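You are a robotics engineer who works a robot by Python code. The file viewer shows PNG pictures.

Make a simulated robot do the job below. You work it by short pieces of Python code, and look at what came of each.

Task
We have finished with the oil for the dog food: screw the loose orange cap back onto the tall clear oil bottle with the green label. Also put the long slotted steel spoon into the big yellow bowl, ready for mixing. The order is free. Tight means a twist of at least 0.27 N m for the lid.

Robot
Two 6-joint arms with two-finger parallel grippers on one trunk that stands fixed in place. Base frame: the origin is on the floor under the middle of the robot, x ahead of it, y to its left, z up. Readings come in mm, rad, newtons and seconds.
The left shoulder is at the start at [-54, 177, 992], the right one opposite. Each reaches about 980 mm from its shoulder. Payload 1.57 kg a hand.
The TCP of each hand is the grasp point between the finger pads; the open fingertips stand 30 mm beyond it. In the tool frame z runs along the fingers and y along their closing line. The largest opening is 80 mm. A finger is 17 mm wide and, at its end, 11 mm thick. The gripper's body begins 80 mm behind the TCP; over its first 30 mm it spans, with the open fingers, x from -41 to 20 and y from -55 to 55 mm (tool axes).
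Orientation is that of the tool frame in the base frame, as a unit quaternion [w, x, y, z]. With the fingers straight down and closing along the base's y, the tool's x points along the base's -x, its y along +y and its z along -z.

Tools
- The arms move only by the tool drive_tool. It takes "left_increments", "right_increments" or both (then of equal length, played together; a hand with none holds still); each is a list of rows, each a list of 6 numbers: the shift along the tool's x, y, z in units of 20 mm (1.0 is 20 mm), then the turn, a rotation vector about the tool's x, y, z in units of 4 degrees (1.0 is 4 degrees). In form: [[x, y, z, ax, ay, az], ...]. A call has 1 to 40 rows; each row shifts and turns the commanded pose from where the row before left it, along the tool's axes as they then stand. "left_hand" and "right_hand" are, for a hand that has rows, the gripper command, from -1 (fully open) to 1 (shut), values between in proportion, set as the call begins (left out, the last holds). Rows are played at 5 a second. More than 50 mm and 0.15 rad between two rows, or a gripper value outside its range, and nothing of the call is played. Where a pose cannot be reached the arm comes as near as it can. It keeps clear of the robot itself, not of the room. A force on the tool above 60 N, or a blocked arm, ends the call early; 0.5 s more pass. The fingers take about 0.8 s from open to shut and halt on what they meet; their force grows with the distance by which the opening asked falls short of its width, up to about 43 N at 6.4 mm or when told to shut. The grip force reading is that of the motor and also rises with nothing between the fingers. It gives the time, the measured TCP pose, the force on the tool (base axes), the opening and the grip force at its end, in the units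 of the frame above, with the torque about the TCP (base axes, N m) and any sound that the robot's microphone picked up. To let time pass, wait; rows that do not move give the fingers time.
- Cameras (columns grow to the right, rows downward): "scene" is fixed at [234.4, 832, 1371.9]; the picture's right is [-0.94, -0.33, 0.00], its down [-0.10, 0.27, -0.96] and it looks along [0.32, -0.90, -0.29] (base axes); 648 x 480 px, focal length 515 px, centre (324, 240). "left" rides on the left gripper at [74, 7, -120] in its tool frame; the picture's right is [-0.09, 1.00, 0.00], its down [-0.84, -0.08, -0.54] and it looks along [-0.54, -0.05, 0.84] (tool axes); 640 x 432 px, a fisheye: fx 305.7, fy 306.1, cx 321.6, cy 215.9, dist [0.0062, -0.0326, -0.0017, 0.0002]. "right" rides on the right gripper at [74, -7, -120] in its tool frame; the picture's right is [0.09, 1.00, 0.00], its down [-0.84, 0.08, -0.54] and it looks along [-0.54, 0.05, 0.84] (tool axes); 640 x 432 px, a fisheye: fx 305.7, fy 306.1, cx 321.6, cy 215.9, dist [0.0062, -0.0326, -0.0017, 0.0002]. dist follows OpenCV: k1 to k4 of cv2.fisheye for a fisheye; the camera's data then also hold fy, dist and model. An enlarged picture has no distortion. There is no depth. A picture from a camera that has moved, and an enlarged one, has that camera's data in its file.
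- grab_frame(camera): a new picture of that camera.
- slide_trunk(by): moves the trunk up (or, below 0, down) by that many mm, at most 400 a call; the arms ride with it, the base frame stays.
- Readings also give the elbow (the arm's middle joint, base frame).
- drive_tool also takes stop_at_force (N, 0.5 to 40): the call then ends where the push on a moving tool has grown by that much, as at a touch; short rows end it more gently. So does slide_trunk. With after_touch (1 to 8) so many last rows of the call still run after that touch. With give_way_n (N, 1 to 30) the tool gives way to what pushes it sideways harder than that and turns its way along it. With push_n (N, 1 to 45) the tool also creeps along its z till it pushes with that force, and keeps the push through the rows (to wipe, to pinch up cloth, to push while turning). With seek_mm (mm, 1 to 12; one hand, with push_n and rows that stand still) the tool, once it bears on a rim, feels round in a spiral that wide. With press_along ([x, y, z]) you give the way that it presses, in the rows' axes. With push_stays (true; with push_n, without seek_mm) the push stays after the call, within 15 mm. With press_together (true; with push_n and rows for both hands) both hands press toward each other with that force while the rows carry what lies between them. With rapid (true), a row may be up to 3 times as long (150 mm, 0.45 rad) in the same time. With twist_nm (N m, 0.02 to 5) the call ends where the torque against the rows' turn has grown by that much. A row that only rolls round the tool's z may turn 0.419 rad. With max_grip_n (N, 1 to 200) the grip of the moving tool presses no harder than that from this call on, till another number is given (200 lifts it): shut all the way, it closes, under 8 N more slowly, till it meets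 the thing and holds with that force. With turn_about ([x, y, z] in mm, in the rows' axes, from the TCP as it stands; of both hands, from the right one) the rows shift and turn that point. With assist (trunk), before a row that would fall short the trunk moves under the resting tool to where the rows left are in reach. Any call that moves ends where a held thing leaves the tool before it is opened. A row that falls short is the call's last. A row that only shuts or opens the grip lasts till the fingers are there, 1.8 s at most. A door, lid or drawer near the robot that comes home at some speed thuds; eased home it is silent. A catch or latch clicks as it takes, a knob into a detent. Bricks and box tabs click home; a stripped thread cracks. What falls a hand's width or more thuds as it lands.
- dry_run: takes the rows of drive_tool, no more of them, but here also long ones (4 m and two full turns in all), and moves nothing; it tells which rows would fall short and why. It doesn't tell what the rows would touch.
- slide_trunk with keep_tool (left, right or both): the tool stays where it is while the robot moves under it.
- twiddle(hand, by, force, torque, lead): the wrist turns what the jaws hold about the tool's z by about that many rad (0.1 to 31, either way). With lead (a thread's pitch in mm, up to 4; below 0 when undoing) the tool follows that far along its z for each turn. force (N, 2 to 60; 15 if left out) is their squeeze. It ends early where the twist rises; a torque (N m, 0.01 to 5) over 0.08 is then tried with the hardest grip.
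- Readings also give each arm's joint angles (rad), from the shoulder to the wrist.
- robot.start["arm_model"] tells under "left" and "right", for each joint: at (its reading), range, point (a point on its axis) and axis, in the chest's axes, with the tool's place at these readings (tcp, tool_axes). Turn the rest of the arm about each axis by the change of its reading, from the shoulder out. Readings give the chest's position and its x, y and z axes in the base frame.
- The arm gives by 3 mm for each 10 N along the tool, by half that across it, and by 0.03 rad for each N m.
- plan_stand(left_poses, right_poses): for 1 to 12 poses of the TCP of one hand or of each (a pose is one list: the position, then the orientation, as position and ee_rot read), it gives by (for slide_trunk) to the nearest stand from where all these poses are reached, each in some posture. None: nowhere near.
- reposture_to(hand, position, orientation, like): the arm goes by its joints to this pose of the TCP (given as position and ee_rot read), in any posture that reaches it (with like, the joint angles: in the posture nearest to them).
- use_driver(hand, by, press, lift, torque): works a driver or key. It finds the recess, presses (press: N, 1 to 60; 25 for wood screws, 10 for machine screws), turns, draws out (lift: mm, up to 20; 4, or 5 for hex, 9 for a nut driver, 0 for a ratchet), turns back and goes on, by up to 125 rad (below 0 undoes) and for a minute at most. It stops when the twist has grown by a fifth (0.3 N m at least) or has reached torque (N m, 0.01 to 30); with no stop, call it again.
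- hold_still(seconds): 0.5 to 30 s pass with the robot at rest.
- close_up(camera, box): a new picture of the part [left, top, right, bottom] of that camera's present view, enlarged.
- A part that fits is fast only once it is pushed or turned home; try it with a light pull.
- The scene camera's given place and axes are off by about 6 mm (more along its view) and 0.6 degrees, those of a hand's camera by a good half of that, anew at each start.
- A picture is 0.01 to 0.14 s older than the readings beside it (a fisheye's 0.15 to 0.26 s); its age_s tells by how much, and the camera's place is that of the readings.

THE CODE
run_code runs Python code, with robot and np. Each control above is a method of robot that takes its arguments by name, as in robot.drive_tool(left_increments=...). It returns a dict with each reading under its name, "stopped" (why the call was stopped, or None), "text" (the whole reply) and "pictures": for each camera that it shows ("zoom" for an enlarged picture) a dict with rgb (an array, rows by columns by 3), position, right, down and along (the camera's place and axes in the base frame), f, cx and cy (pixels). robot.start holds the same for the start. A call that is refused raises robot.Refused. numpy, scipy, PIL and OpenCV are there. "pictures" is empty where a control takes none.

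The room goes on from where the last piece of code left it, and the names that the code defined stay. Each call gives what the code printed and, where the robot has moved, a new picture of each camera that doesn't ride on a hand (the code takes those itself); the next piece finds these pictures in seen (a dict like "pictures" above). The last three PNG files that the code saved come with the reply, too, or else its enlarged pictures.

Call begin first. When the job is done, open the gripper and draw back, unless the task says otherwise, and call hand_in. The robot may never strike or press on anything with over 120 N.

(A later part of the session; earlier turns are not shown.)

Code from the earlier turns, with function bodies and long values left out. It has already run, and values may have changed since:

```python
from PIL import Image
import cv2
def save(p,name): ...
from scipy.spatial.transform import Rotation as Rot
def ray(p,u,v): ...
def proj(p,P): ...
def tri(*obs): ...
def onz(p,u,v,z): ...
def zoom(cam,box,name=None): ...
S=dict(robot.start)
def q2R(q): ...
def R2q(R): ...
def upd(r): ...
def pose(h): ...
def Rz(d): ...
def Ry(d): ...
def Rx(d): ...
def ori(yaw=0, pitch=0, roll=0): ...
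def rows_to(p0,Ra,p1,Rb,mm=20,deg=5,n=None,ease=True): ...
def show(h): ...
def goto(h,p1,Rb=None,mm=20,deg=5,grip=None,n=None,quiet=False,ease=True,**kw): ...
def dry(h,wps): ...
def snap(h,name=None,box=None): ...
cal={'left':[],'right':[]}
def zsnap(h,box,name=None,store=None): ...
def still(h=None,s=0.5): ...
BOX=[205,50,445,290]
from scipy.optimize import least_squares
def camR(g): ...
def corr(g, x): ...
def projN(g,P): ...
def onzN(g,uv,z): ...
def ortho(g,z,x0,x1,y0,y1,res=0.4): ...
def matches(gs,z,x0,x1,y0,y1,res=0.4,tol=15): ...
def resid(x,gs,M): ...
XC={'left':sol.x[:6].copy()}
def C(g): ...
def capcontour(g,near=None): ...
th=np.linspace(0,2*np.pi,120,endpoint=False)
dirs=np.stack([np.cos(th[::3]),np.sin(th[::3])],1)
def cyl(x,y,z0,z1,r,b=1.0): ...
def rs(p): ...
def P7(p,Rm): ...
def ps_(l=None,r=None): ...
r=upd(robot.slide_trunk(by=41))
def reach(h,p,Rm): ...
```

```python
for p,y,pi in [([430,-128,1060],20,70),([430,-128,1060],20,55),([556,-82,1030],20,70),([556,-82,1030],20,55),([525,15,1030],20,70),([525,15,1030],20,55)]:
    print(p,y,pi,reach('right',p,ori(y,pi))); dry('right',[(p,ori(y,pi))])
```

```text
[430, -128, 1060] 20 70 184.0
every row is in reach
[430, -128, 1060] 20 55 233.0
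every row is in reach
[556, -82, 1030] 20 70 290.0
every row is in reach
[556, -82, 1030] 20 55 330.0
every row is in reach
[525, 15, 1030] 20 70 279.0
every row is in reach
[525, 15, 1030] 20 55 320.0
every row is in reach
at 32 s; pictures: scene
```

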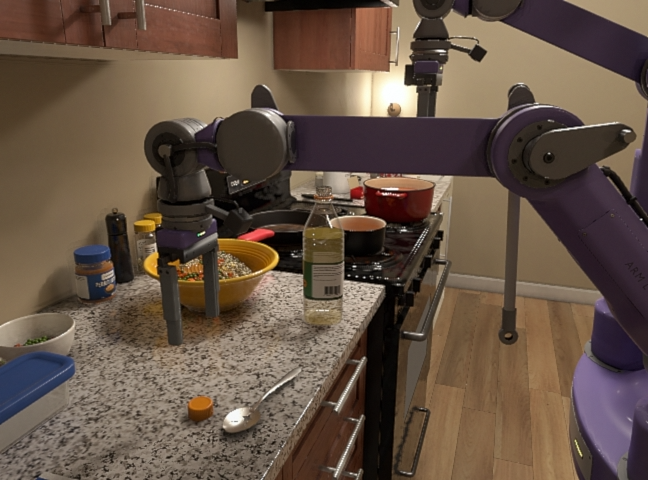

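```python
bv=[]
ims=[]
for p,y,pi in [([430,-128,1180],20,5),([420,-170,1110],35,25),([420,-70,1110],-5,25),([430,-128,1060],20,55)]:
    r=goto('right',p,ori(y,pi))
    if r['stopped']: break
    still(); snap('right'); g=zsnap('right',[185,30,465,310],None,cal['right']); bv.append(g); ims.append(g['rgb'])
Image.fromarray(np.vstack([np.hstack(ims[:2]),np.hstack(ims[2:4])])).save('m.png')
print(S['right_joint angles'],S['right_elbow'])
```

```text
right p [ 432.6 -128.1 1179.4] z [ 0.081  0.026 -0.996] y [-0.341  0.94  -0.003] F [-0.5, -0.2, 0.3] T [-0.04, -0.01, 0.03] gap 80.0 grip 0.1 stopped None t 33.8
right p [ 421.5 -171.  1109.8] z [ 0.353  0.249 -0.902] y [-0.576  0.817  0.   ] F [-0.3, 0.1, 0.1] T [-0.01, -0.01, 0.01] gap 80.0 grip 0.0 stopped None t 36.0
right p [ 420.   -68.9 1110. ] z [ 0.417 -0.04  -0.908] y [ 0.091  0.996 -0.003] F [-0.5, 0.9, -0.3] T [0.01, 0.03, 0.01] gap 80.0 grip 0.1 stopped None t 38.7
right p [ 430.9 -128.8 1060.6] z [ 0.772  0.282 -0.569] y [-0.343  0.939  0.001] F [-0.5, -0.3, -0.4] T [0.06, -0.02, 0.01] gap 80.0 grip 0.0 stopped None t 41.1
[0.051, -0.286, 0.0, 2.149, 0.553, 0.654, -0.689] [-91.4, -173.8, 1382.1]
at 42 s; pictures: scene, m.png
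```

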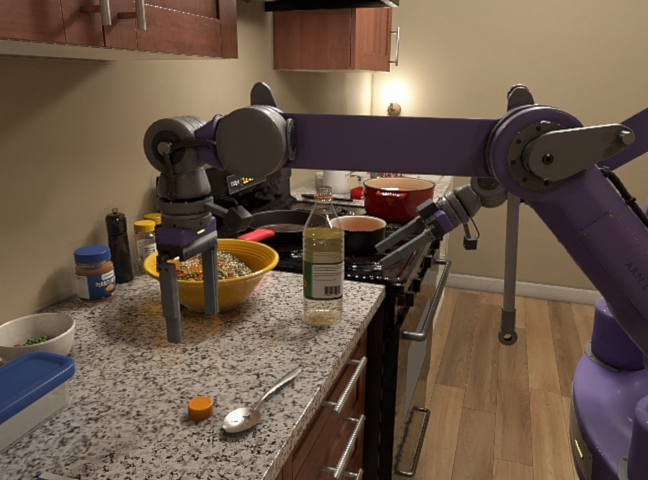

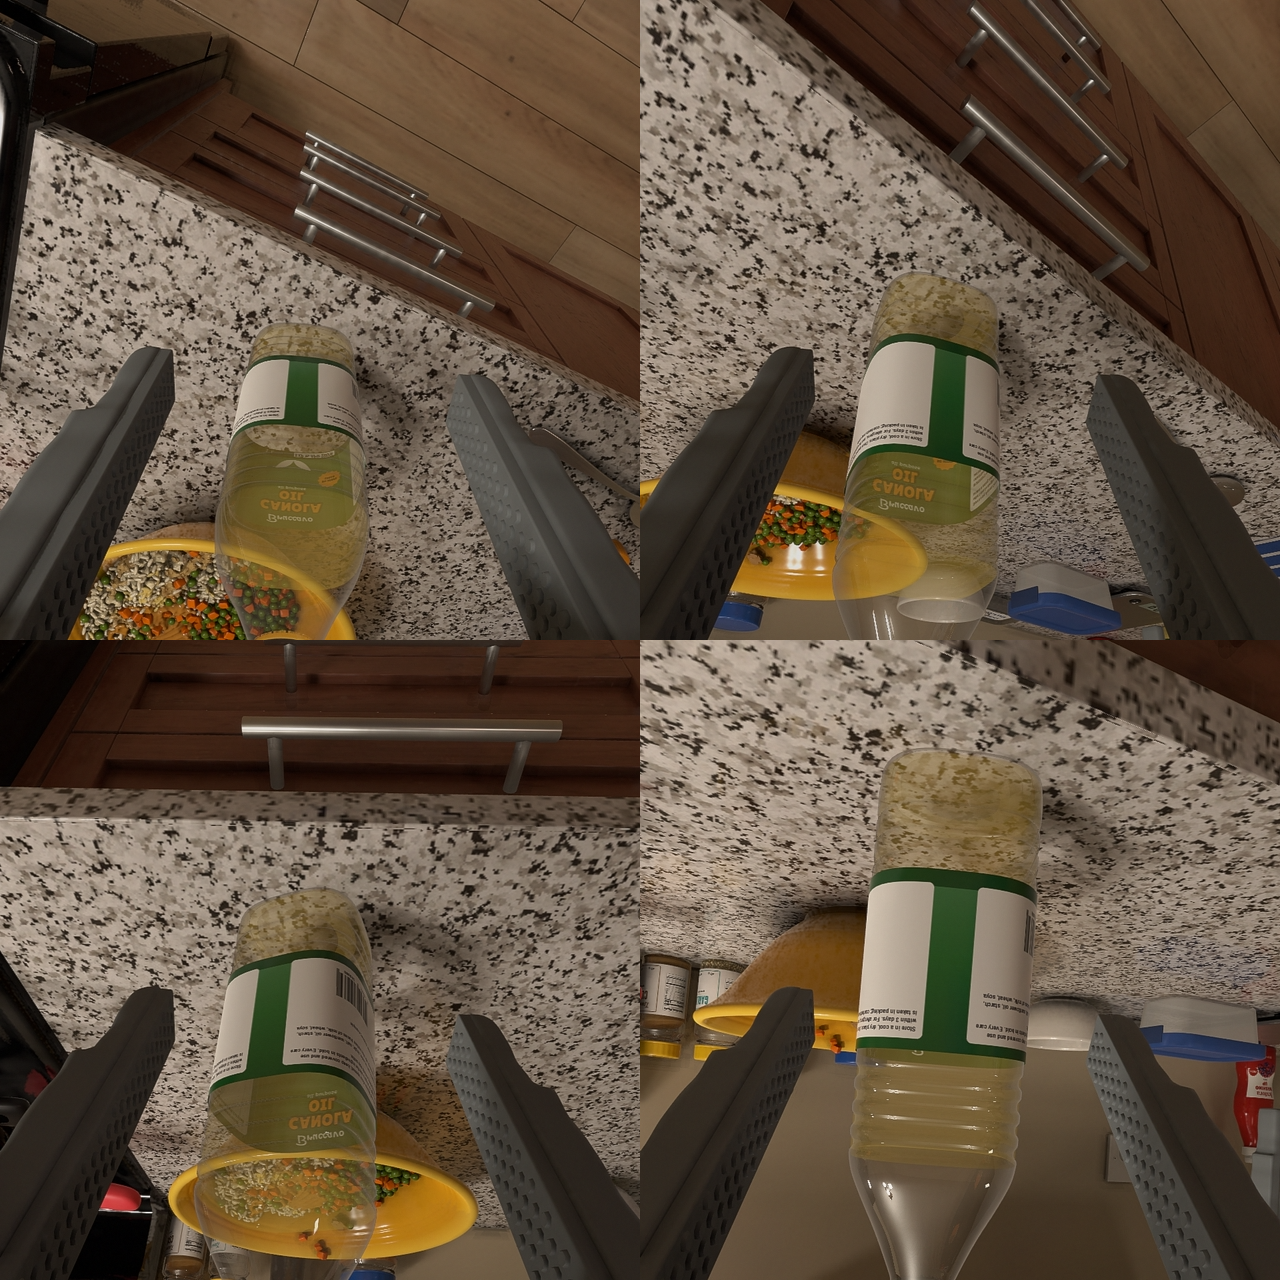

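```python
MR=matches(cal['right'],909.1,478,700,-270,110,res=0.6,tol=20)
print([(i,j,len(a)) for i,j,a,b in MR])
def resid2(x): return np.r_[resid(x,cal['right'],MR),(x[6]-909.1)*3,x[:3]*0.7,x[3:6]*300]
sol=least_squares(resid2,np.r_[np.zeros(6),909.],loss='soft_l1',f_scale=0.5,x_scale=[1,1,1,.003,.003,.003,1])
print(np.std(resid2(np.r_[np.zeros(6),909.])),sol.x.round(4),np.std(sol.fun)); XC['right']=sol.x[:6].copy()
b=[C(g) for g in bv]
# label corners of green stripe
print('stripe top L',tri((b[0],285,419),(b[1],929-640,444),(b[2],247,1062-640),(b[3],922-640,1033-640)))
g=zsnap('right',[250,50,390,280],'z1.png')
```

```text
[(0, 1, 80), (0, 2, 80), (0, 3, 80), (0, 4, 80), (0, 5, 80), (1, 2, 80), (1, 3, 80), (1, 4, 80), (1, 5, 80), (2, 3, 80), (2, 4, 80), (2, 5, 80), (3, 4, 80), (3, 5, 80), (4, 5, 80)]
2.876283188307202 [-2.540400e+00 -5.520200e+00  4.547600e+00  5.100000e-03 -5.800000e-03
 -1.400000e-03  9.097055e+02] 0.9055296927707122
stripe top L (array([ 524.5, -106.6, 1036.4]), [1.5, 0.2, 1.9, 0.5])
at 42 s; pictures: z1.png
```

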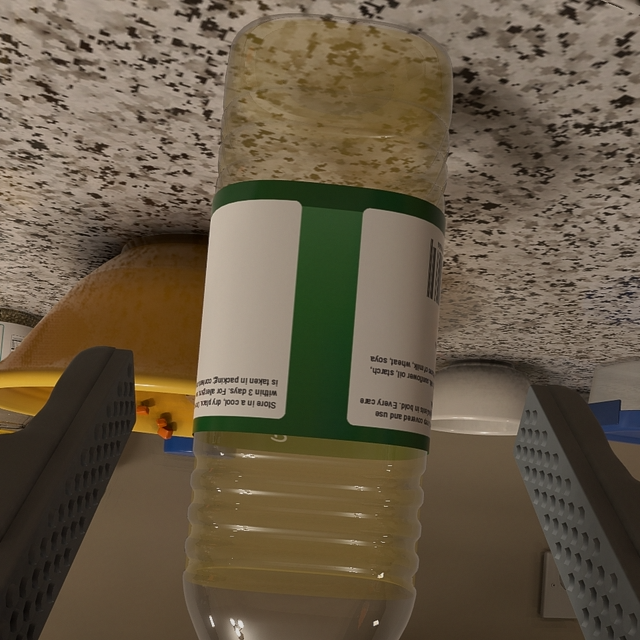

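```python
def orthogrid(g,z,x0,x1,y0,y1,res=0.25,step=10):
    o=ortho(g,z,x0,x1,y0,y1,res).copy()
    for x in range(int(np.ceil(x0/step)*step),int(x1),step):
        i=int((x-x0)/res); o[i,:]=(0.6*o[i,:]+0.4*np.array([0,255,255])).astype(np.uint8)
        if x%(2*step)==0: cv2.putText(o,str(x),(2,i-2),0,0.4,(255,255,0),1)
    for y in range(int(np.ceil(y0/step)*step),int(y1),step):
        i=int((y-y0)/res); o[:,i]=(0.6*o[:,i]+0.4*np.array([0,255,255])).astype(np.uint8)
        if y%(2*step)==0: cv2.putText(o,str(y),(i+2,12),0,0.4,(255,255,0),1)
    return o
gg=[C(cal['right'][0]),b[0],b[1],b[2]]
ims=[orthogrid(g,1042.5,490,630,-155,-15,0.22) for g in gg]
Image.fromarray(np.vstack([np.hstack(ims[:2]),np.hstack(ims[2:4])])).save('m.png')
```

```text
at 42 s; pictures: m.png
```

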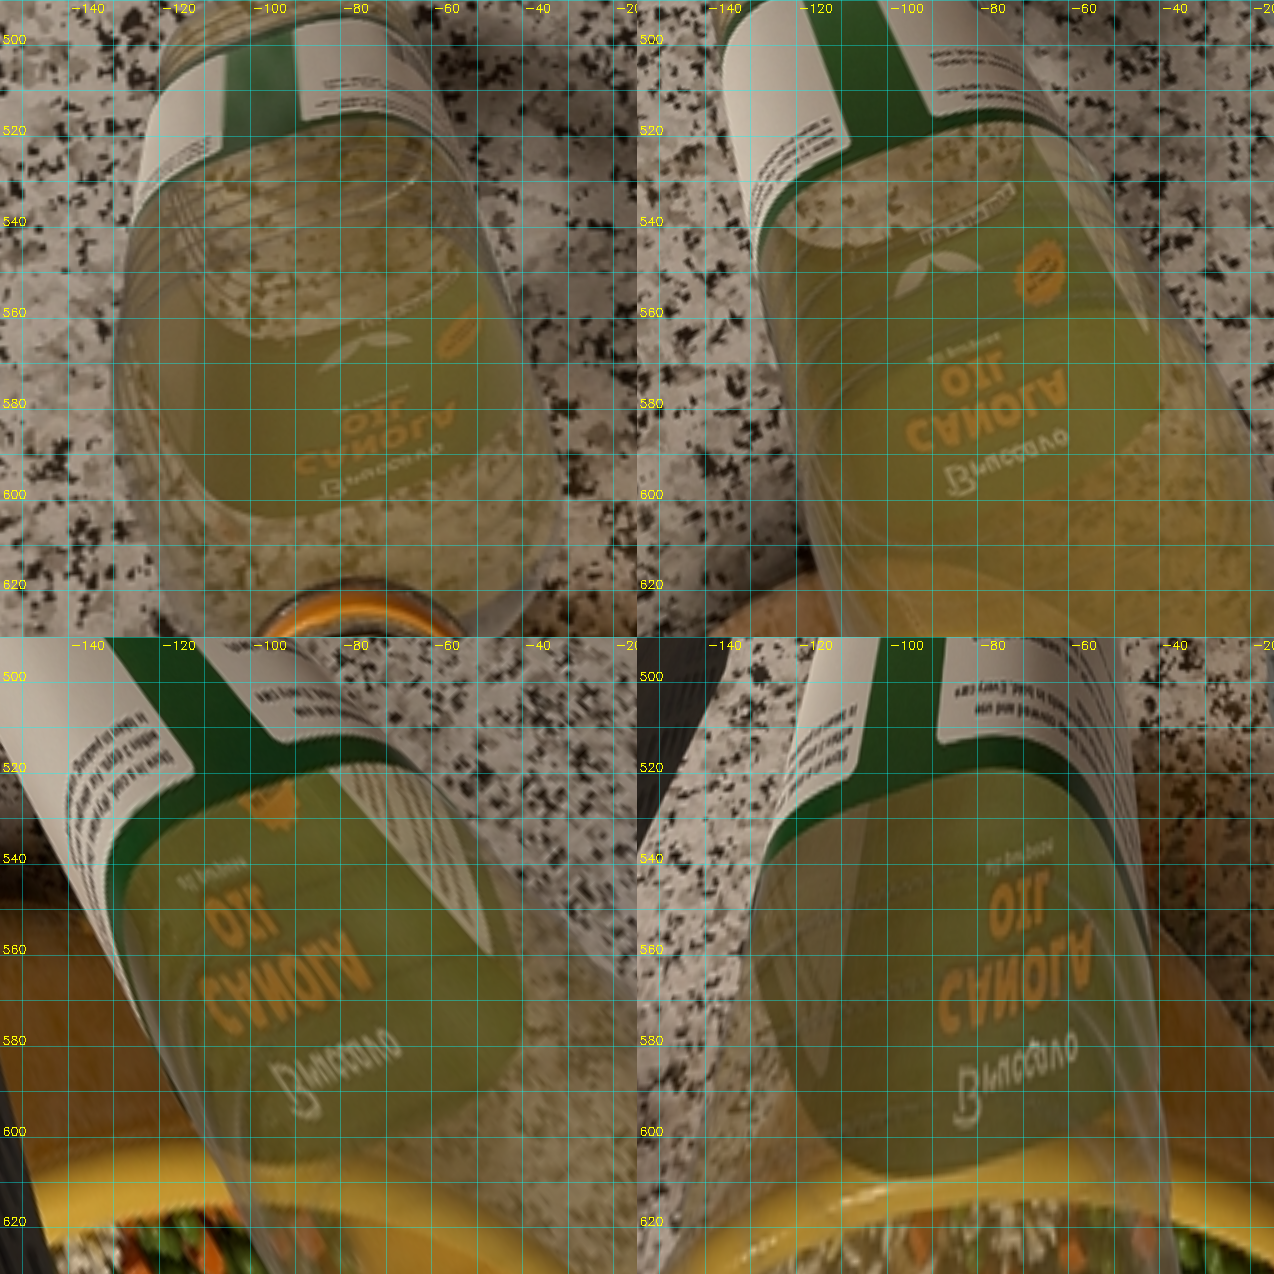

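```python
print(reach('right',[560,-83,1204],ori()),reach('right',[560,-83,1235],ori()),reach('right',[590,135,942],ori()))
print(ps_(r=[([560,-83,1235],ori()),([560,-83,1200],ori()),([590,135,942],ori(25))],l=[([560,-83,1125],ori(-25,85))]))
goto('right',[380,-190,1150],ori(0,0))
def settle(h,p,Rm,tol=0.6,it=3,**kw):
    p=np.array(p,float); aim=p.copy()
    for i in range(it):
        q,Rq=pose(h); e=p-q; a=np.degrees(Rot.from_matrix(Rq.T@Rm).magnitude())
        if np.linalg.norm(e)<tol and a<0.25: break
        r=goto(h,p,Rm,n=2,quiet=True,**kw)
        if r['stopped']: break
    show(h)
goto('left',[619.3,279.5,985],ori(),grip=-0.45)
settle('left',[619.3,279.5,985],ori())
still()
g=zsnap('left',[255,100,405,250],'z1.png')
gc=C(g); c=capcontour(gc,proj(gc,[619,280,925]))
def fitcap(gc,c,x0,z0=909.1,h=19.5):
    f=lambda p:(projN(gc,cyl(p[0],p[1],z0,z0+h,p[2],1.5))@dirs.T).max(0)-((c@dirs.T).max(0)+0.5)
    t=least_squares(f,[x0[0],x0[1],18]); return t.x.round(2),np.std(t.fun).round(2)
for hh in (18,20,22): print(hh,fitcap(gc,c,[619,280],h=hh))
```

```text
618.0 638.0 596.0
by: 0.0
right p [ 378.2 -190.3 1150.7] z [-0.002  0.002 -1.   ] y [-0.004  1.     0.002] F [-0.2, -0.4, -0.6] T [-0.02, -0.03, 0.02] gap 80.0 grip 0.1 stopped None t 44.3
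left p [619.5 280.4 985.4] z [-0.002 -0.002 -1.   ] y [-0.     1.    -0.002] F [-0.2, 0.4, -0.9] T [-0.03, 0.02, -0.02] gap 57.9 grip 0.1 stopped None t 45.7
left p [619.1 278.7 984.4] z [-0.002  0.    -1.   ] y [0. 1. 0.] F [0.2, -0.1, 0.2] T [0.0, -0.01, 0.0] gap 57.9 grip 0.1 stopped None t 48.0
18 (array([619.39, 279.5 ,  17.71]), np.float64(1.03))
20 (array([618.88, 279.53,  17.36]), np.float64(1.38))
22 (array([618.37, 279.55,  17.02]), np.float64(1.94))
at 49 s; pictures: scene, z1.png
```

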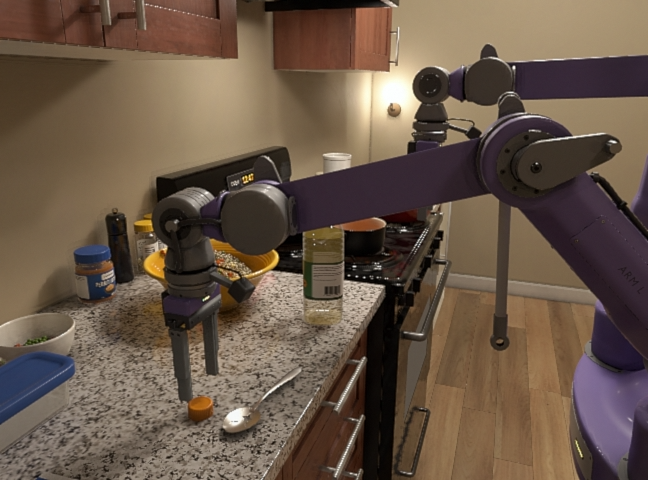

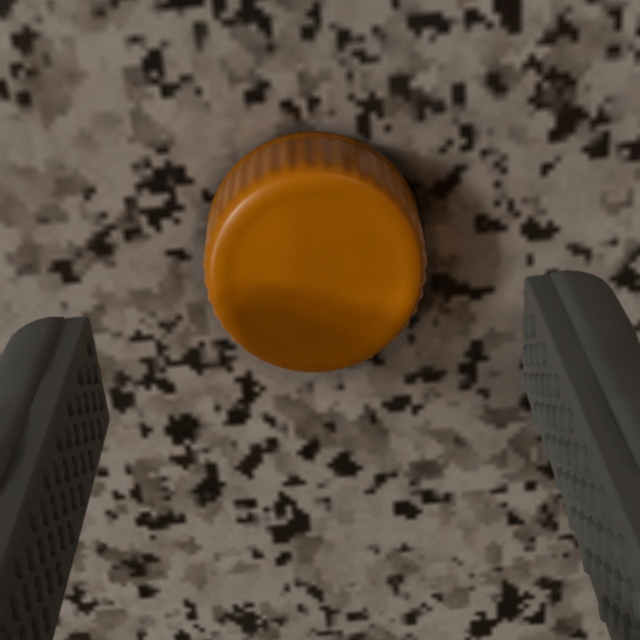

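```python
goto('left',[619.4,279.5,952],ori(),mm=10)
r=goto('left',[619.4,279.5,935],ori(),mm=1.5,ease=False,stop_at_force=3); print(r['text'][:300])
zt=pose('left')[0][2]
goto('left',[619.4,279.5,zt+4],ori(),n=2)
still()
g=zsnap('left',[235,90,425,280],'z1.png')
```

```text
left p [618.2 279.3 953.3] z [ 0.008  0.002 -1.   ] y [-0.     1.     0.002] F [-1.5, -0.7, 0.0] T [0.0, 0.0, -0.04] gap 57.9 grip 0.0 stopped None t 49.7
left p [621.  279.5 940.1] z [-0.002  0.    -1.   ] y [0. 1. 0.] F [-0.5, 0.8, -0.5] T [0.0, -0.01, 0.01] gap 57.9 grip 0.0 stopped stopped in row 12 (left hand): the force on the tool changed by as much as was asked; the commanded pose now lies on the row's line, as far along as the tool got t 52.5
time_s: 52.5
left_position: [621.0, 279.5, 940.1]
left_ee_rot: [-0.001, 0.0, 1.0, 0.0]
left_contact_force: [-0.5, 0.8, -0.5]
left_ft_torque: [0.0, -0.01, 0.01]
left_finger_gap: 57.9
left_grip_force: 0.0
left_joint angles: [0.162, 0.761, 0.0, 1.871, 0.01, 1.504, -0.162]
left_elbow: [231.5, 213.7, 127
left p [620.  280.7 943.3] z [-0.002  0.    -1.   ] y [0. 1. 0.] F [0.3, -0.5, 0.1] T [-0.03, 0.0, -0.01] gap 57.9 grip 0.1 stopped None t 53.2
at 54 s; pictures: scene, z1.png
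```

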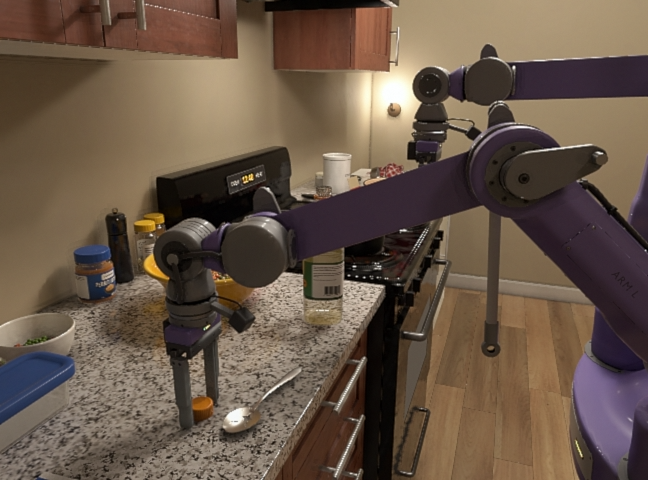

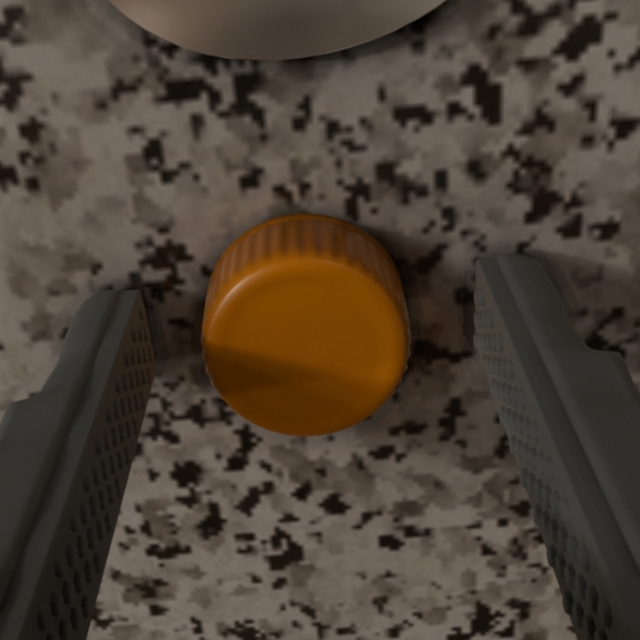

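```python
Z=[0,0,0,0,0,0]
def grip(h,v,n=7,**kw):
    r=upd(robot.drive_tool(**{h+'_increments':[Z]*n,h+'_hand':v},**kw)); show(h); return r
grip('left',1,max_grip_n=12)
goto('left',[620,280,985],ori(),mm=10)
print(S['left_finger_gap'])
if 30<S['left_finger_gap']<40:
    goto('left',[600,140,985],ori(),mm=15)
still()
g=zsnap('left',[205,50,445,290],'z1.png')
```

```text
left p [620.1 280.8 943.2] z [-0.002  0.    -1.   ] y [0. 1. 0.] F [-0.4, -0.8, 0.0] T [-0.04, -0.03, -0.01] gap 35.9 grip 9.2 stopped None t 56.9
left p [620.6 278.7 986.9] z [-0.002  0.    -1.   ] y [0. 1. 0.] F [0.2, -0.1, 0.4] T [0.01, 0.0, 0.0] gap 35.9 grip 8.9 stopped None t 58.3
35.9
left p [599.  139.2 984.7] z [-0.002  0.    -1.   ] y [0. 1. 0.] F [0.5, -0.1, 0.0] T [-0.01, -0.02, 0.0] gap 35.9 grip 9.4 stopped None t 60.7
at 61 s; pictures: scene, z1.png
```

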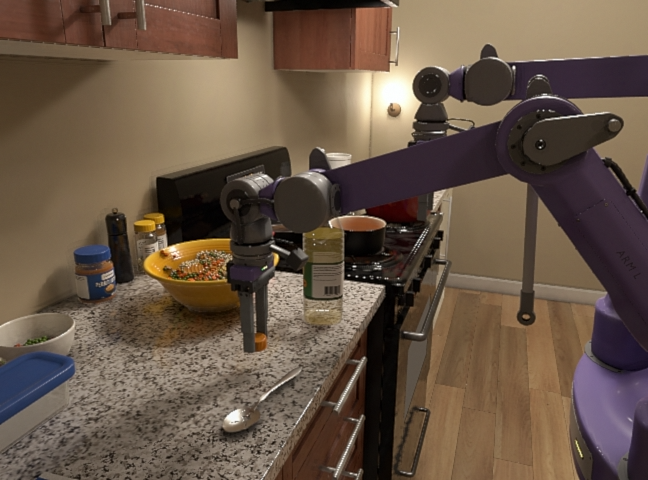

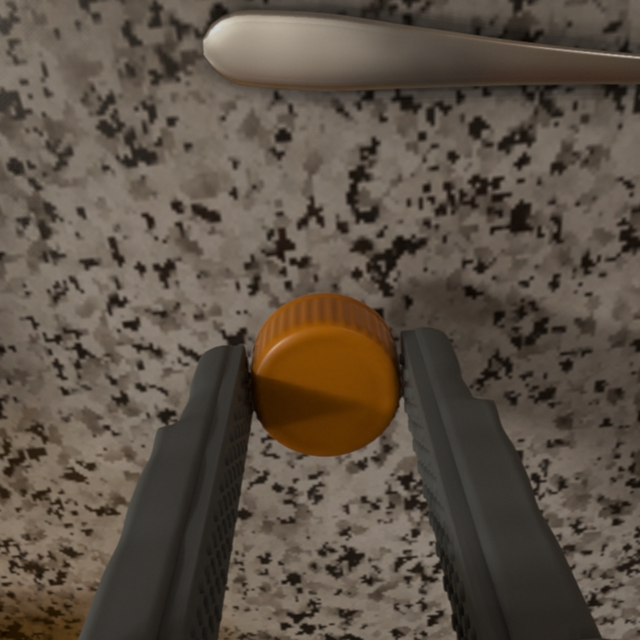

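```python
goto('left',[592,145,952],ori(),mm=10)
r=goto('left',[592,145,939],ori(),mm=1.2,ease=False,stop_at_force=2.5)
grip('left',-0.4,n=5)
p,_=pose('left')
goto('left',[p[0],p[1],1000],ori(),mm=12)
still(); g=zsnap('left',BOX,'z1.png',cal['left']); gc=C(g)
print(fitcap(gc,capcontour(gc,proj(gc,[592,145,925])),[592,145],h=17.5))
goto('left',[540,170,1040],ori(),grip=-1); still(); sp1=zsnap('left',[205,30,475,300],'z2.png',cal['left'])
goto('left',[470,200,1020],ori(0,25)); still(); sp2=zsnap('left',[185,30,455,300],'z3.png',cal['left'])
```

```text
left p [592.2 145.5 949.7] z [ 0.006  0.002 -1.   ] y [-0.     1.     0.002] F [-0.4, 0.1, 0.0] T [-0.01, 0.0, 0.0] gap 35.9 grip 9.2 stopped None t 62.8
left p [593.  146.3 944.1] z [ 0.     0.002 -1.   ] y [0.002 1.    0.002] F [-0.4, 0.1, 0.1] T [0.02, 0.0, 0.01] gap 35.9 grip 9.5 stopped stopped in row 9 (left hand): the force on the tool changed by as much as was asked; the commanded pose now lies on the row's line, as far along as the tool got t 65.0
left p [593.  146.3 944.1] z [ 0.     0.002 -1.   ] y [0.002 1.    0.002] F [0.8, -0.4, -0.5] T [-0.03, 0.02, 0.0] gap 56.3 grip 0.0 stopped None t 66.7
left p [ 592.5  145.4 1000.6] z [ 0.     0.002 -1.   ] y [0.002 1.    0.002] F [-0.7, -0.2, 0.6] T [0.02, 0.0, 0.01] gap 56.3 grip 0.1 stopped None t 68.0
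(array([590.9 , 145.51,  17.97]), np.float64(0.76))
left p [ 539.6  169.4 1039.2] z [ 0.  0. -1.] y [0.002 1.    0.   ] F [-0.1, 0.5, 0.5] T [0.02, -0.02, 0.02] gap 79.8 grip 0.0 stopped None t 69.7
left p [ 468.   201.5 1020. ] z [ 0.418 -0.006 -0.908] y [-0.006  1.    -0.01 ] F [-0.6, -0.5, 0.0] T [0.01, 0.05, 0.01] gap 79.8 grip 0.0 stopped None t 71.9
at 72 s; pictures: scene, z1.png, z2.png, z3.png
```

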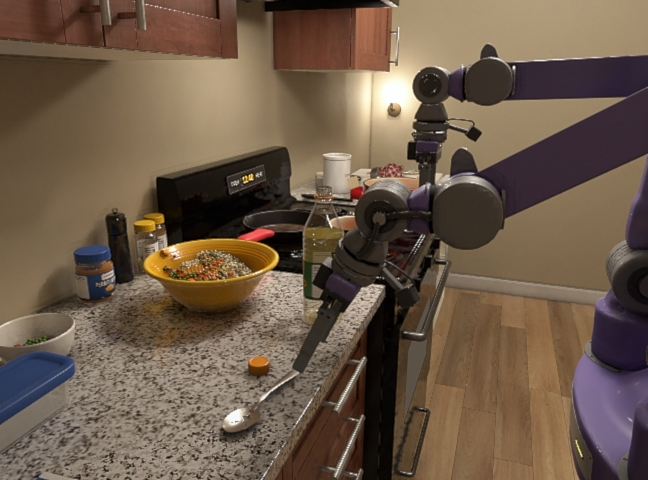

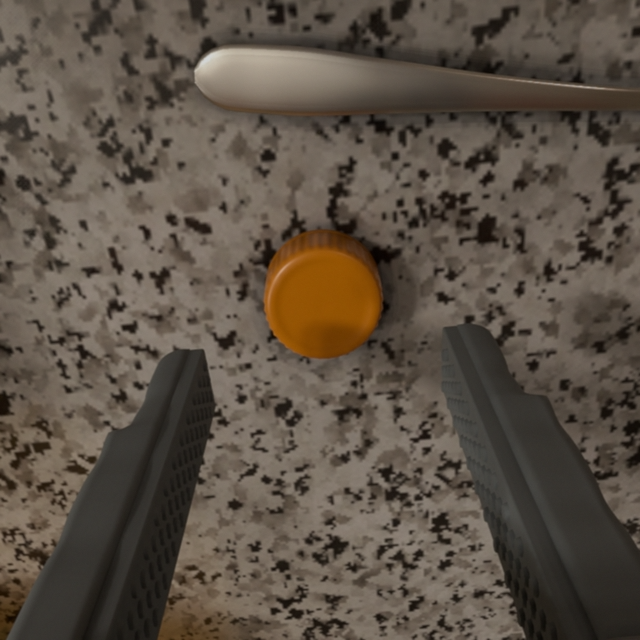

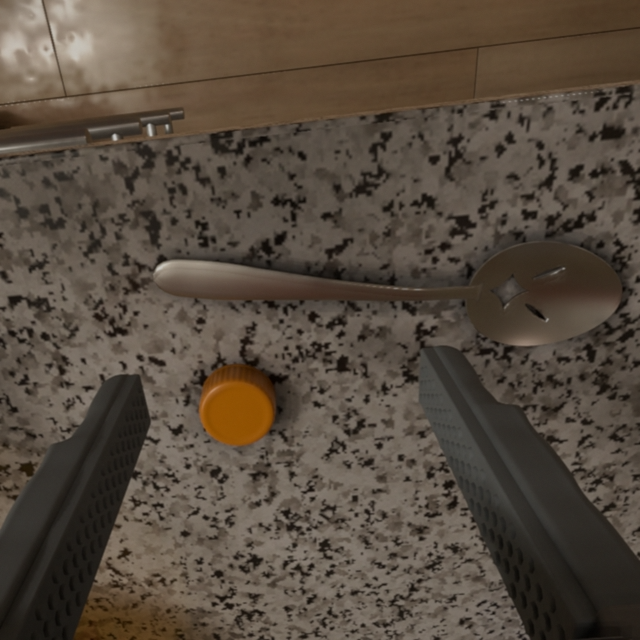

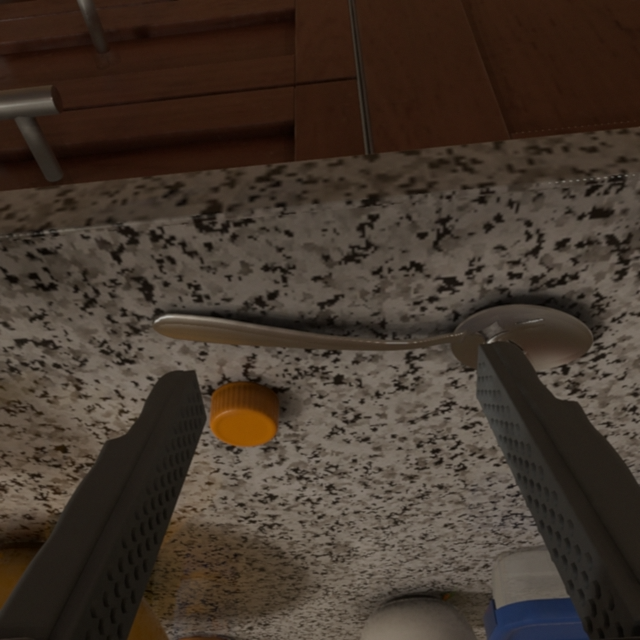

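```python
dry('left',[([380,440,1100],ori(0,25))])
goto('left',[380,440,1100],ori(0,25))
r=dry('right',[([390,110,1100],ori()),([591,145,1030],ori()),([591,145,940],ori())])
if 'every row' in r['text']:
    goto('right',[390,110,1100],ori())
    goto('right',[591,145,1030],ori(),grip=-0.45)
    still(); g=zsnap('right',BOX,'z1.png',cal['right']); gc=C(g)
    print(fitcap(gc,capcontour(gc,proj(gc,[592,145,925])),[592,145],h=17.5))
print(S['right_joint angles'],S['right_elbow'],S['chest position'])
```

```text
every row is in reach
left p [ 379.3  437.8 1101.1] z [ 0.429  0.008 -0.903] y [-0.004  1.     0.007] F [0.6, 0.2, 0.4] T [0.0, -0.01, 0.02] gap 79.8 grip 0.0 stopped None t 75.6
every row is in reach
right p [ 390.9  109.8 1097.5] z [-0.002 -0.    -1.   ] y [-0.004  1.     0.   ] F [0.1, 0.2, 0.3] T [-0.02, -0.02, 0.01] gap 80.0 grip 0.0 stopped None t 79.2
right p [ 591.3  142.6 1031.3] z [ 0.  0. -1.] y [0.004 1.    0.   ] F [-0.2, -0.1, 0.9] T [-0.01, -0.01, 0.02] gap 57.9 grip 0.0 stopped None t 81.8
(array([590.66, 142.57,  17.94]), np.float64(0.73))
[-0.494, 0.852, 0.0, 1.513, -0.03, 1.508, 0.499] [224.9, -52.3, 1258.0] [-48.1, 0.4, 1050.7]
at 82 s; pictures: scene, z1.png
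```

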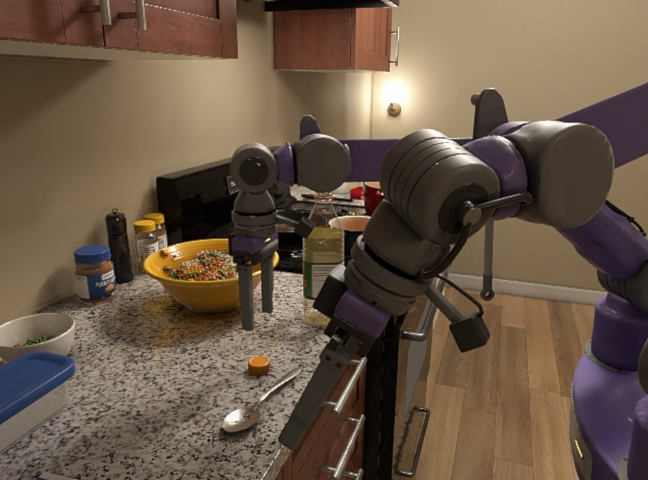

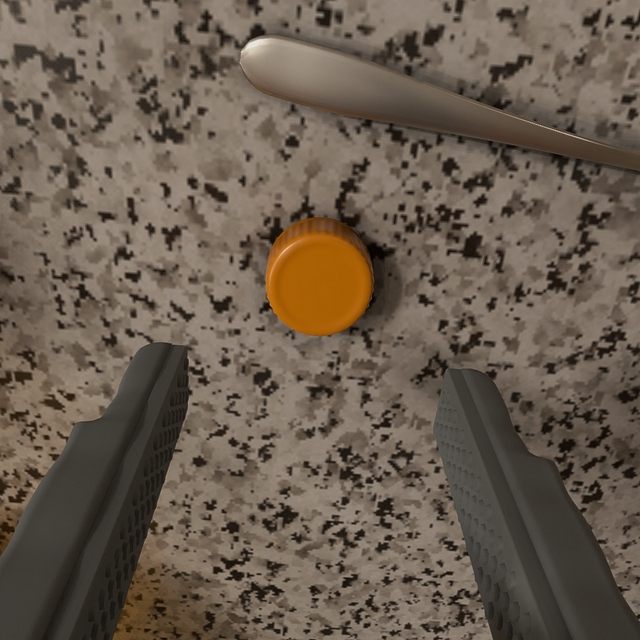

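```python
capv=[cal['right'][-1]]
for p,Rm in [([591,144,1000],ori(-50)),([591,144,1000],ori(-100)),([591,144,1000],ori(50)),([591,144,1040],ori(100)),([580,144,1010],ori(0,20)),([591,144,975],ori(0))]:
    r=goto('right',p,Rm,deg=7); still(); capv.append(zsnap('right',BOX,None,cal['right']))
MR2=matches(capv,909.5,478,720,40,300,res=0.4,tol=20)
print([(i,j,len(a)) for i,j,a,b_ in MR2])
def resid3(x): return np.r_[resid(x,capv,MR2),0.5*resid(x,cal['right'],MR),(x[6]-909.5)*10]
sol=least_squares(resid3,np.r_[XC['right'],909.5],loss='soft_l1',f_scale=0.5,x_scale=[1,1,1,.003,.003,.003,1])
print(sol.x.round(4),np.std(sol.fun)); XC['right']=sol.x[:6].copy()
for g in capv:
    gc=C(g); print(fitcap(gc,capcontour(gc,proj(gc,[592,145,925])),[592,145],z0=909.5,h=17.5))
save(capv[-1],'z1.png')
```

```text
right p [ 590.1  144.1 1001. ] z [ 0.003  0.001 -1.   ] y [0.765 0.643 0.003] F [-0.7, 0.9, -0.4] T [0.0, 0.01, 0.0] gap 57.9 grip 0.1 stopped None t 84.3
right p [592.4 144.9 998. ] z [-0.    -0.003 -1.   ] y [ 0.984 -0.176  0.   ] F [0.0, 0.2, 0.2] T [-0.01, 0.01, 0.02] gap 57.9 grip 0.1 stopped None t 86.8
right p [ 590.4  145.1 1001. ] z [-0.002 -0.005 -1.   ] y [-0.765  0.644 -0.002] F [0.1, -0.7, 0.0] T [-0.04, 0.01, -0.01] gap 57.9 grip 0.1 stopped None t 91.9
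right p [ 590.6  142.9 1040.3] z [-0.     0.003 -1.   ] y [-0.985 -0.173 -0.   ] F [0.3, -0.6, 0.4] T [-0.06, 0.02, -0.01] gap 57.9 grip 0.1 stopped None t 94.5
right p [ 581.2  145.5 1008.7] z [ 0.343  0.003 -0.939] y [-0.004  1.     0.001] F [0.5, 0.4, -1.1] T [-0.02, 0.0, -0.01] gap 57.9 grip 0.0 stopped None t 98.2
right p [589.9 142.3 975.8] z [-0.004 -0.004 -1.   ] y [ 0.002  1.    -0.004] F [-0.4, 0.2, -0.5] T [0.0, -0.01, 0.05] gap 57.9 grip 0.0 stopped None t 99.8
[(0, 1, 80), (0, 2, 80), (0, 3, 80), (0, 4, 80), (0, 5, 80), (0, 6, 80), (1, 2, 80), (1, 3, 80), (1, 4, 80), (1, 5, 80), (1, 6, 80), (2, 3, 80), (2, 4, 80), (2, 5, 80), (2, 6, 80), (3, 4, 80), (3, 5, 80), (3, 6, 80), (4, 5, 80), (4, 6, 80), (5, 6, 80)]
[ 8.140000e-01 -2.458800e+00  6.791700e+00  1.180000e-02 -9.200000e-03
 -3.300000e-03  9.114587e+02] 0.9162094594975666
(array([592.3 , 145.17,  17.86]), np.float64(0.76))
(array([593.94, 145.43,  17.7 ]), np.float64(1.2))
(array([592.74, 147.18,  17.5 ]), np.float64(1.44))
(array([592.96, 145.53,  18.07]), np.float64(0.69))
(array([591.37, 147.37,  17.98]), np.float64(0.99))
(array([593.79, 145.64,  18.13]), np.float64(0.74))
(array([593.72, 146.44,  18.06]), np.float64(0.78))
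at 100 s; pictures: scene, z1.png
```

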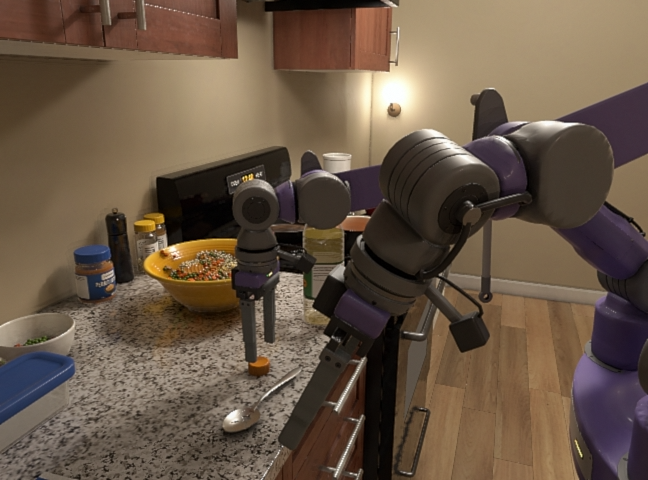

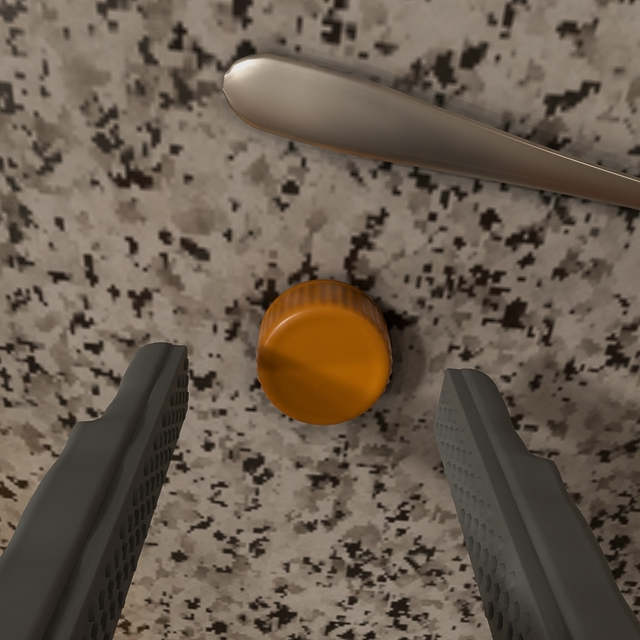

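```python
goto('right',[593,146,965],ori(90),deg=7)
goto('right',[593,146,950],ori(90),mm=5)
r=goto('right',[593,146,936],ori(90),mm=1.2,ease=False,stop_at_force=3)
zt=pose('right')[0][2]
goto('right',[593,146,zt+3],ori(90),n=2)
grip('right',1,max_grip_n=8)
pA,RA=pose('right'); gA=zsnap('right',[255,110,395,250],'z1.png')
grip('right',-0.3,n=5)
goto('right',[593,146,zt+3],ori(0),deg=6)
still()
gB=zsnap('right',[255,110,395,250],'z2.png')
print(pA+RA[:,2]*25, pose('right')[0]+pose('right')[1][:,2]*25, zt)
```

```text
right p [592.7 144.1 967.2] z [-0.     0.006 -1.   ] y [-1.    -0.001 -0.   ] F [0.0, 0.1, -0.5] T [0.01, 0.01, 0.0] gap 57.9 grip 0.1 stopped None t 103.2
right p [593.9 147.4 950.7] z [-0.001  0.001 -1.   ] y [-1.     0.003  0.001] F [-0.4, -0.4, -0.1] T [-0.02, 0.03, -0.02] gap 57.9 grip 0.0 stopped None t 104.4
right p [593.6 145.8 941.2] z [ 0.001 -0.004 -1.   ] y [-1.     0.003 -0.001] F [-1.0, 0.4, 0.5] T [0.01, 0.01, 0.0] gap 57.9 grip 0.1 stopped stopped in row 11 (right hand): the force on the tool changed by as much as was asked; the commanded pose now lies on the row's line, as far along as the tool got t 107.0
right p [593.1 147.8 943.4] z [ 0.     0.003 -1.   ] y [-1.  0.  0.] F [0.4, -0.4, 0.5] T [-0.01, 0.0, -0.01] gap 57.9 grip 0.1 stopped None t 107.7
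right p [593.1 148.  943.5] z [-0.001  0.001 -1.   ] y [-1.    -0.     0.001] F [-0.2, 0.4, 0.0] T [-0.01, -0.01, 0.0] gap 35.9 grip 9.7 stopped None t 110.9
right p [593.1 148.  943.5] z [-0.001  0.001 -1.   ] y [-1.    -0.     0.001] F [-0.7, 0.2, -0.1] T [0.01, -0.01, 0.0] gap 51.5 grip 0.0 stopped None t 112.5
right p [592.2 144.6 943.9] z [ 0.004  0.    -1.   ] y [-0.002  1.    -0.   ] F [0.6, -0.5, -0.6] T [0.01, -0.02, 0.0] gap 51.5 grip 0.0 stopped None t 116.1
[593.06463936 148.03536064 918.50005002] [592.34999805 144.6003     918.90044999] 941.2
at 117 s; pictures: scene, z1.png, z2.png
```

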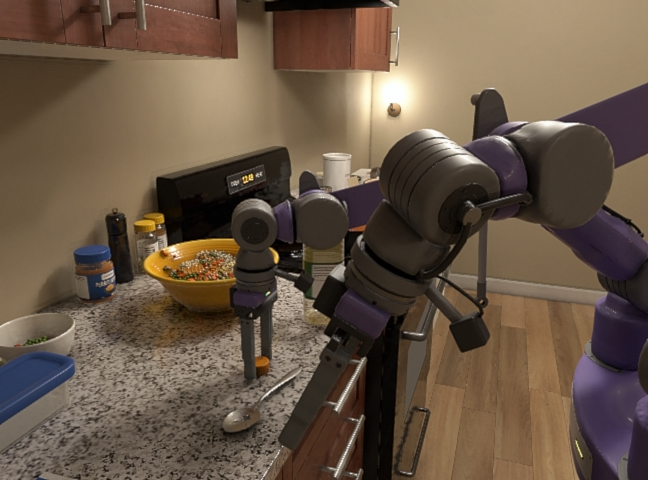

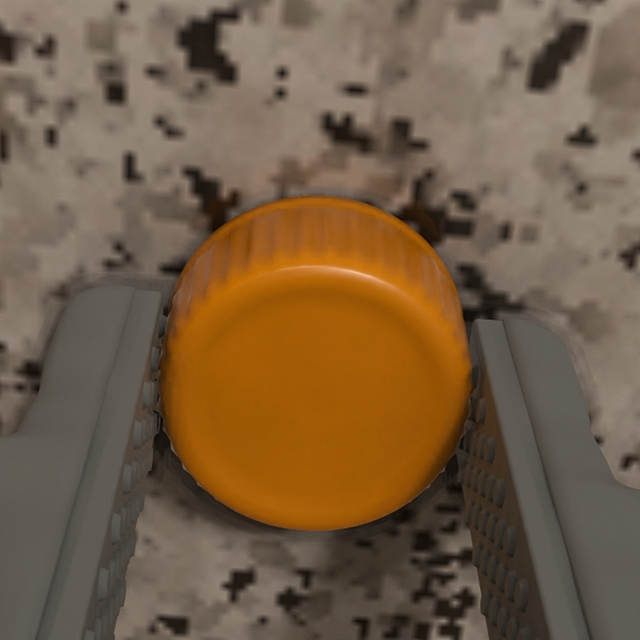

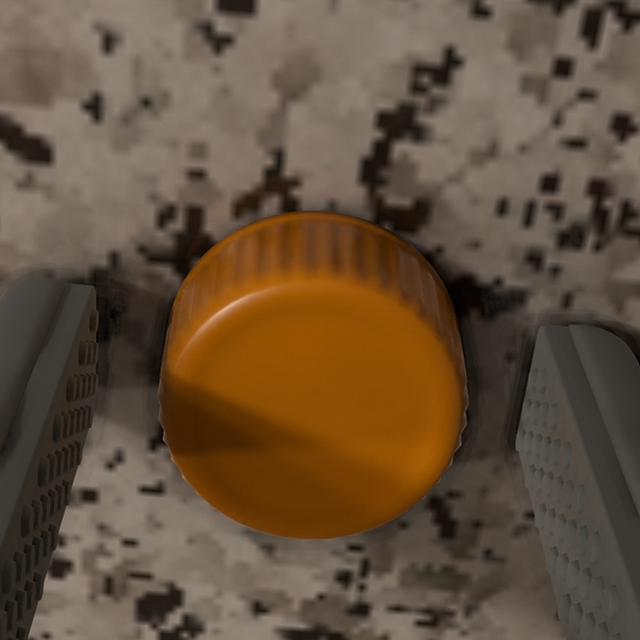

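```python
def intool(g):
    gc=C(g); h=dict(gc); Rm=g['tR']; 
    h['position']=Rm.T@(gc['position']-g['tp'])
    for k in ('right','down','along'): h[k]=Rm.T@gc[k]
    return h
def captool(g,zb,h=17.5):
    t=intool(g); c=capcontour(t,proj(t,[0,0,zb-10]))
    ring=lambda x,y,rr,z: np.c_[x+rr*np.cos(th),y+rr*np.sin(th),np.full_like(th,z)]
    f=lambda p:(projN(t,np.vstack([ring(p[0],p[1],p[2],zb),ring(p[0],p[1],p[2],zb-p[3]+1.8),ring(p[0],p[1],p[2]-1.8,zb-p[3])]))@dirs.T).max(0)-((c@dirs.T).max(0)+0.5)
    s=least_squares(f,[0,0,18,h]); return s.x.round(2),np.std(s.fun).round(2)
print(captool(gA,32.5),captool(gB,32.9))
def nudge(h,d,rv=(0,0,0),n=1,**kw):
    p,Rm=pose(h); row=[*(Rm.T@np.array(d,float)/20/n),*(Rm.T@np.array(rv,float)/4/n)]
    r=upd(robot.drive_tool(**{h+'_increments':[[float(v) for v in row]]*n},**kw)); show(h); return r
nudge('right',[0.6,0,0],rv=(0,0.2,0))
still(); gB=zsnap('right',[255,110,395,250]); print(captool(gB,32.9))
grip('right',1,max_grip_n=25)
gC=zsnap('right',[255,110,395,250]); print(captool(gC,32.9)); pC,RC=pose('right')
goto('right',[593,145,1000],ori(0),mm=8)
still(); gD=zsnap('right',[255,110,395,250],'z1.png'); print(captool(gD,32.9))
```

```text
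(array([ 2.59,  1.55, 17.54, 18.82]), np.float64(1.64)) (array([ 0.07,  1.56, 17.37, 18.79]), np.float64(1.81))
right p [592.2 144.7 944. ] z [-0.004 -0.006 -1.   ] y [-0.002  1.    -0.006] F [-0.7, 0.4, 0.4] T [-0.01, 0.02, -0.02] gap 51.5 grip 0.0 stopped None t 117.1
(array([ 0.35,  1.68, 17.37, 18.74]), np.float64(1.69))
right p [592.4 144.7 943.9] z [-0.004 -0.006 -1.   ] y [-0.002  1.    -0.006] F [0.1, 0.5, -0.3] T [0.0, -0.02, -0.01] gap 35.7 grip 23.4 stopped None t 119.9
(array([ 0.59,  1.58, 17.19, 19.41]), np.float64(1.95))
right p [593.8 145.  999.3] z [ 0.002  0.006 -1.   ] y [-0.004  1.     0.006] F [-0.5, 0.9, 0.3] T [-0.01, 0.0, 0.02] gap 35.7 grip 23.5 stopped None t 121.9
(array([ 1.76,  1.6 , 17.03, 20.41]), np.float64(2.5))
at 122 s; pictures: scene, z1.png
```

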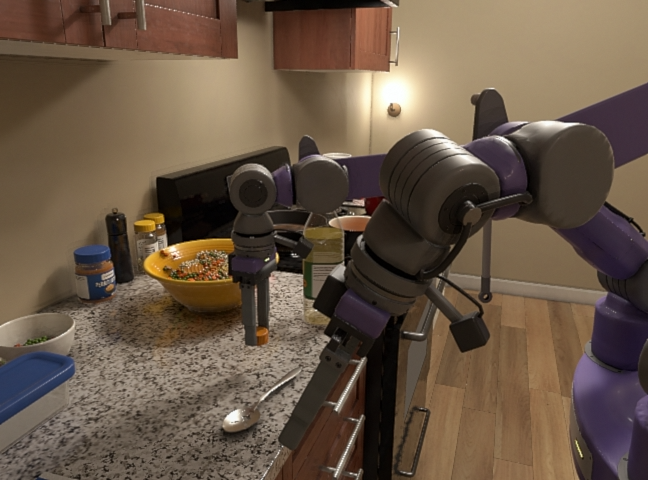

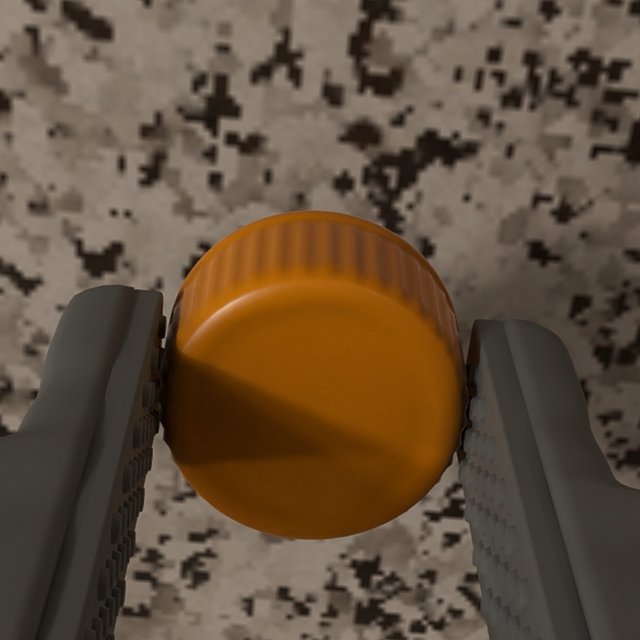

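```python
goto('right',[430,110,1110],ori(0))
goto('right',[410,-150,1230],ori(0))
B0=np.array([560.5,-83.0])
Rh=ori(-70,88); zh=Rh[:,2]
pH=np.array([*B0,1122.])
pre=pH-zh*130
print(pre,reach('left',pre,Rh),reach('left',pH,Rh))
r=dry('left',[([450,250,1130],ori(-40,55)),(pre,Rh),(pH,Rh)])
```

```text
right p [ 428.8  111.5 1110. ] z [-0.004  0.002 -1.   ] y [0.004 1.    0.002] F [-0.2, 0.4, -0.5] T [0.01, -0.03, -0.03] gap 35.7 grip 24.3 stopped None t 124.9
right p [ 410.6 -150.7 1231.6] z [-0.002 -0.002 -1.   ] y [ 0.006  1.    -0.002] F [-0.8, 0.0, -0.2] T [-0.04, -0.01, -0.02] gap 35.7 grip 23.9 stopped None t 128.4
[ 516.06446679   39.08562411 1126.53693457] 376.0 416.0
every row is in reach
at 128 s; pictures: scene
```

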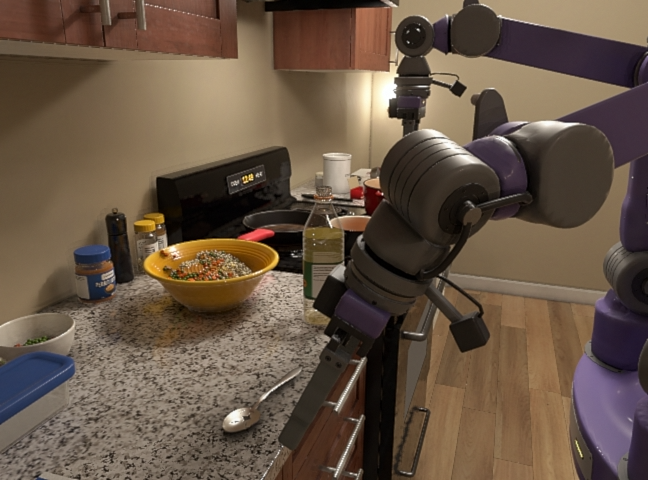

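```python
gs0=zoom('scene',[284,170,364,260])
goto('left',[450,250,1130],ori(-40,55),grip=-1)
still(); lb0=zsnap('left',[150,100,450,330])
goto('left',pre,Rh)
still(); lb1=zsnap('left',[225,130,415,320],'z1.png')
print(S['left_joint angles'],S['left_elbow'],S['chest position'])
save(lb0,'z2.png'); save(gs0,'z3.png')
```

```text
left p [ 450.9  249.6 1131.1] z [ 0.632 -0.525 -0.57 ] y [0.64  0.768 0.002] F [0.1, -0.8, 0.2] T [-0.01, -0.01, 0.01] gap 79.8 grip 0.0 stopped None t 131.1
left p [ 515.1   37.1 1124.6] z [ 0.337 -0.941 -0.038] y [0.941 0.337 0.001] F [0.3, 0.5, 0.8] T [0.0, -0.04, 0.01] gap 79.8 grip 0.1 stopped None t 134.4
[0.15, 0.346, 0.0, 2.281, 1.553, 1.374, -1.63] [120.5, 194.1, 1362.2] [-48.1, 0.4, 1050.7]
at 135 s; pictures: scene, z1.png, z2.png, z3.png
```

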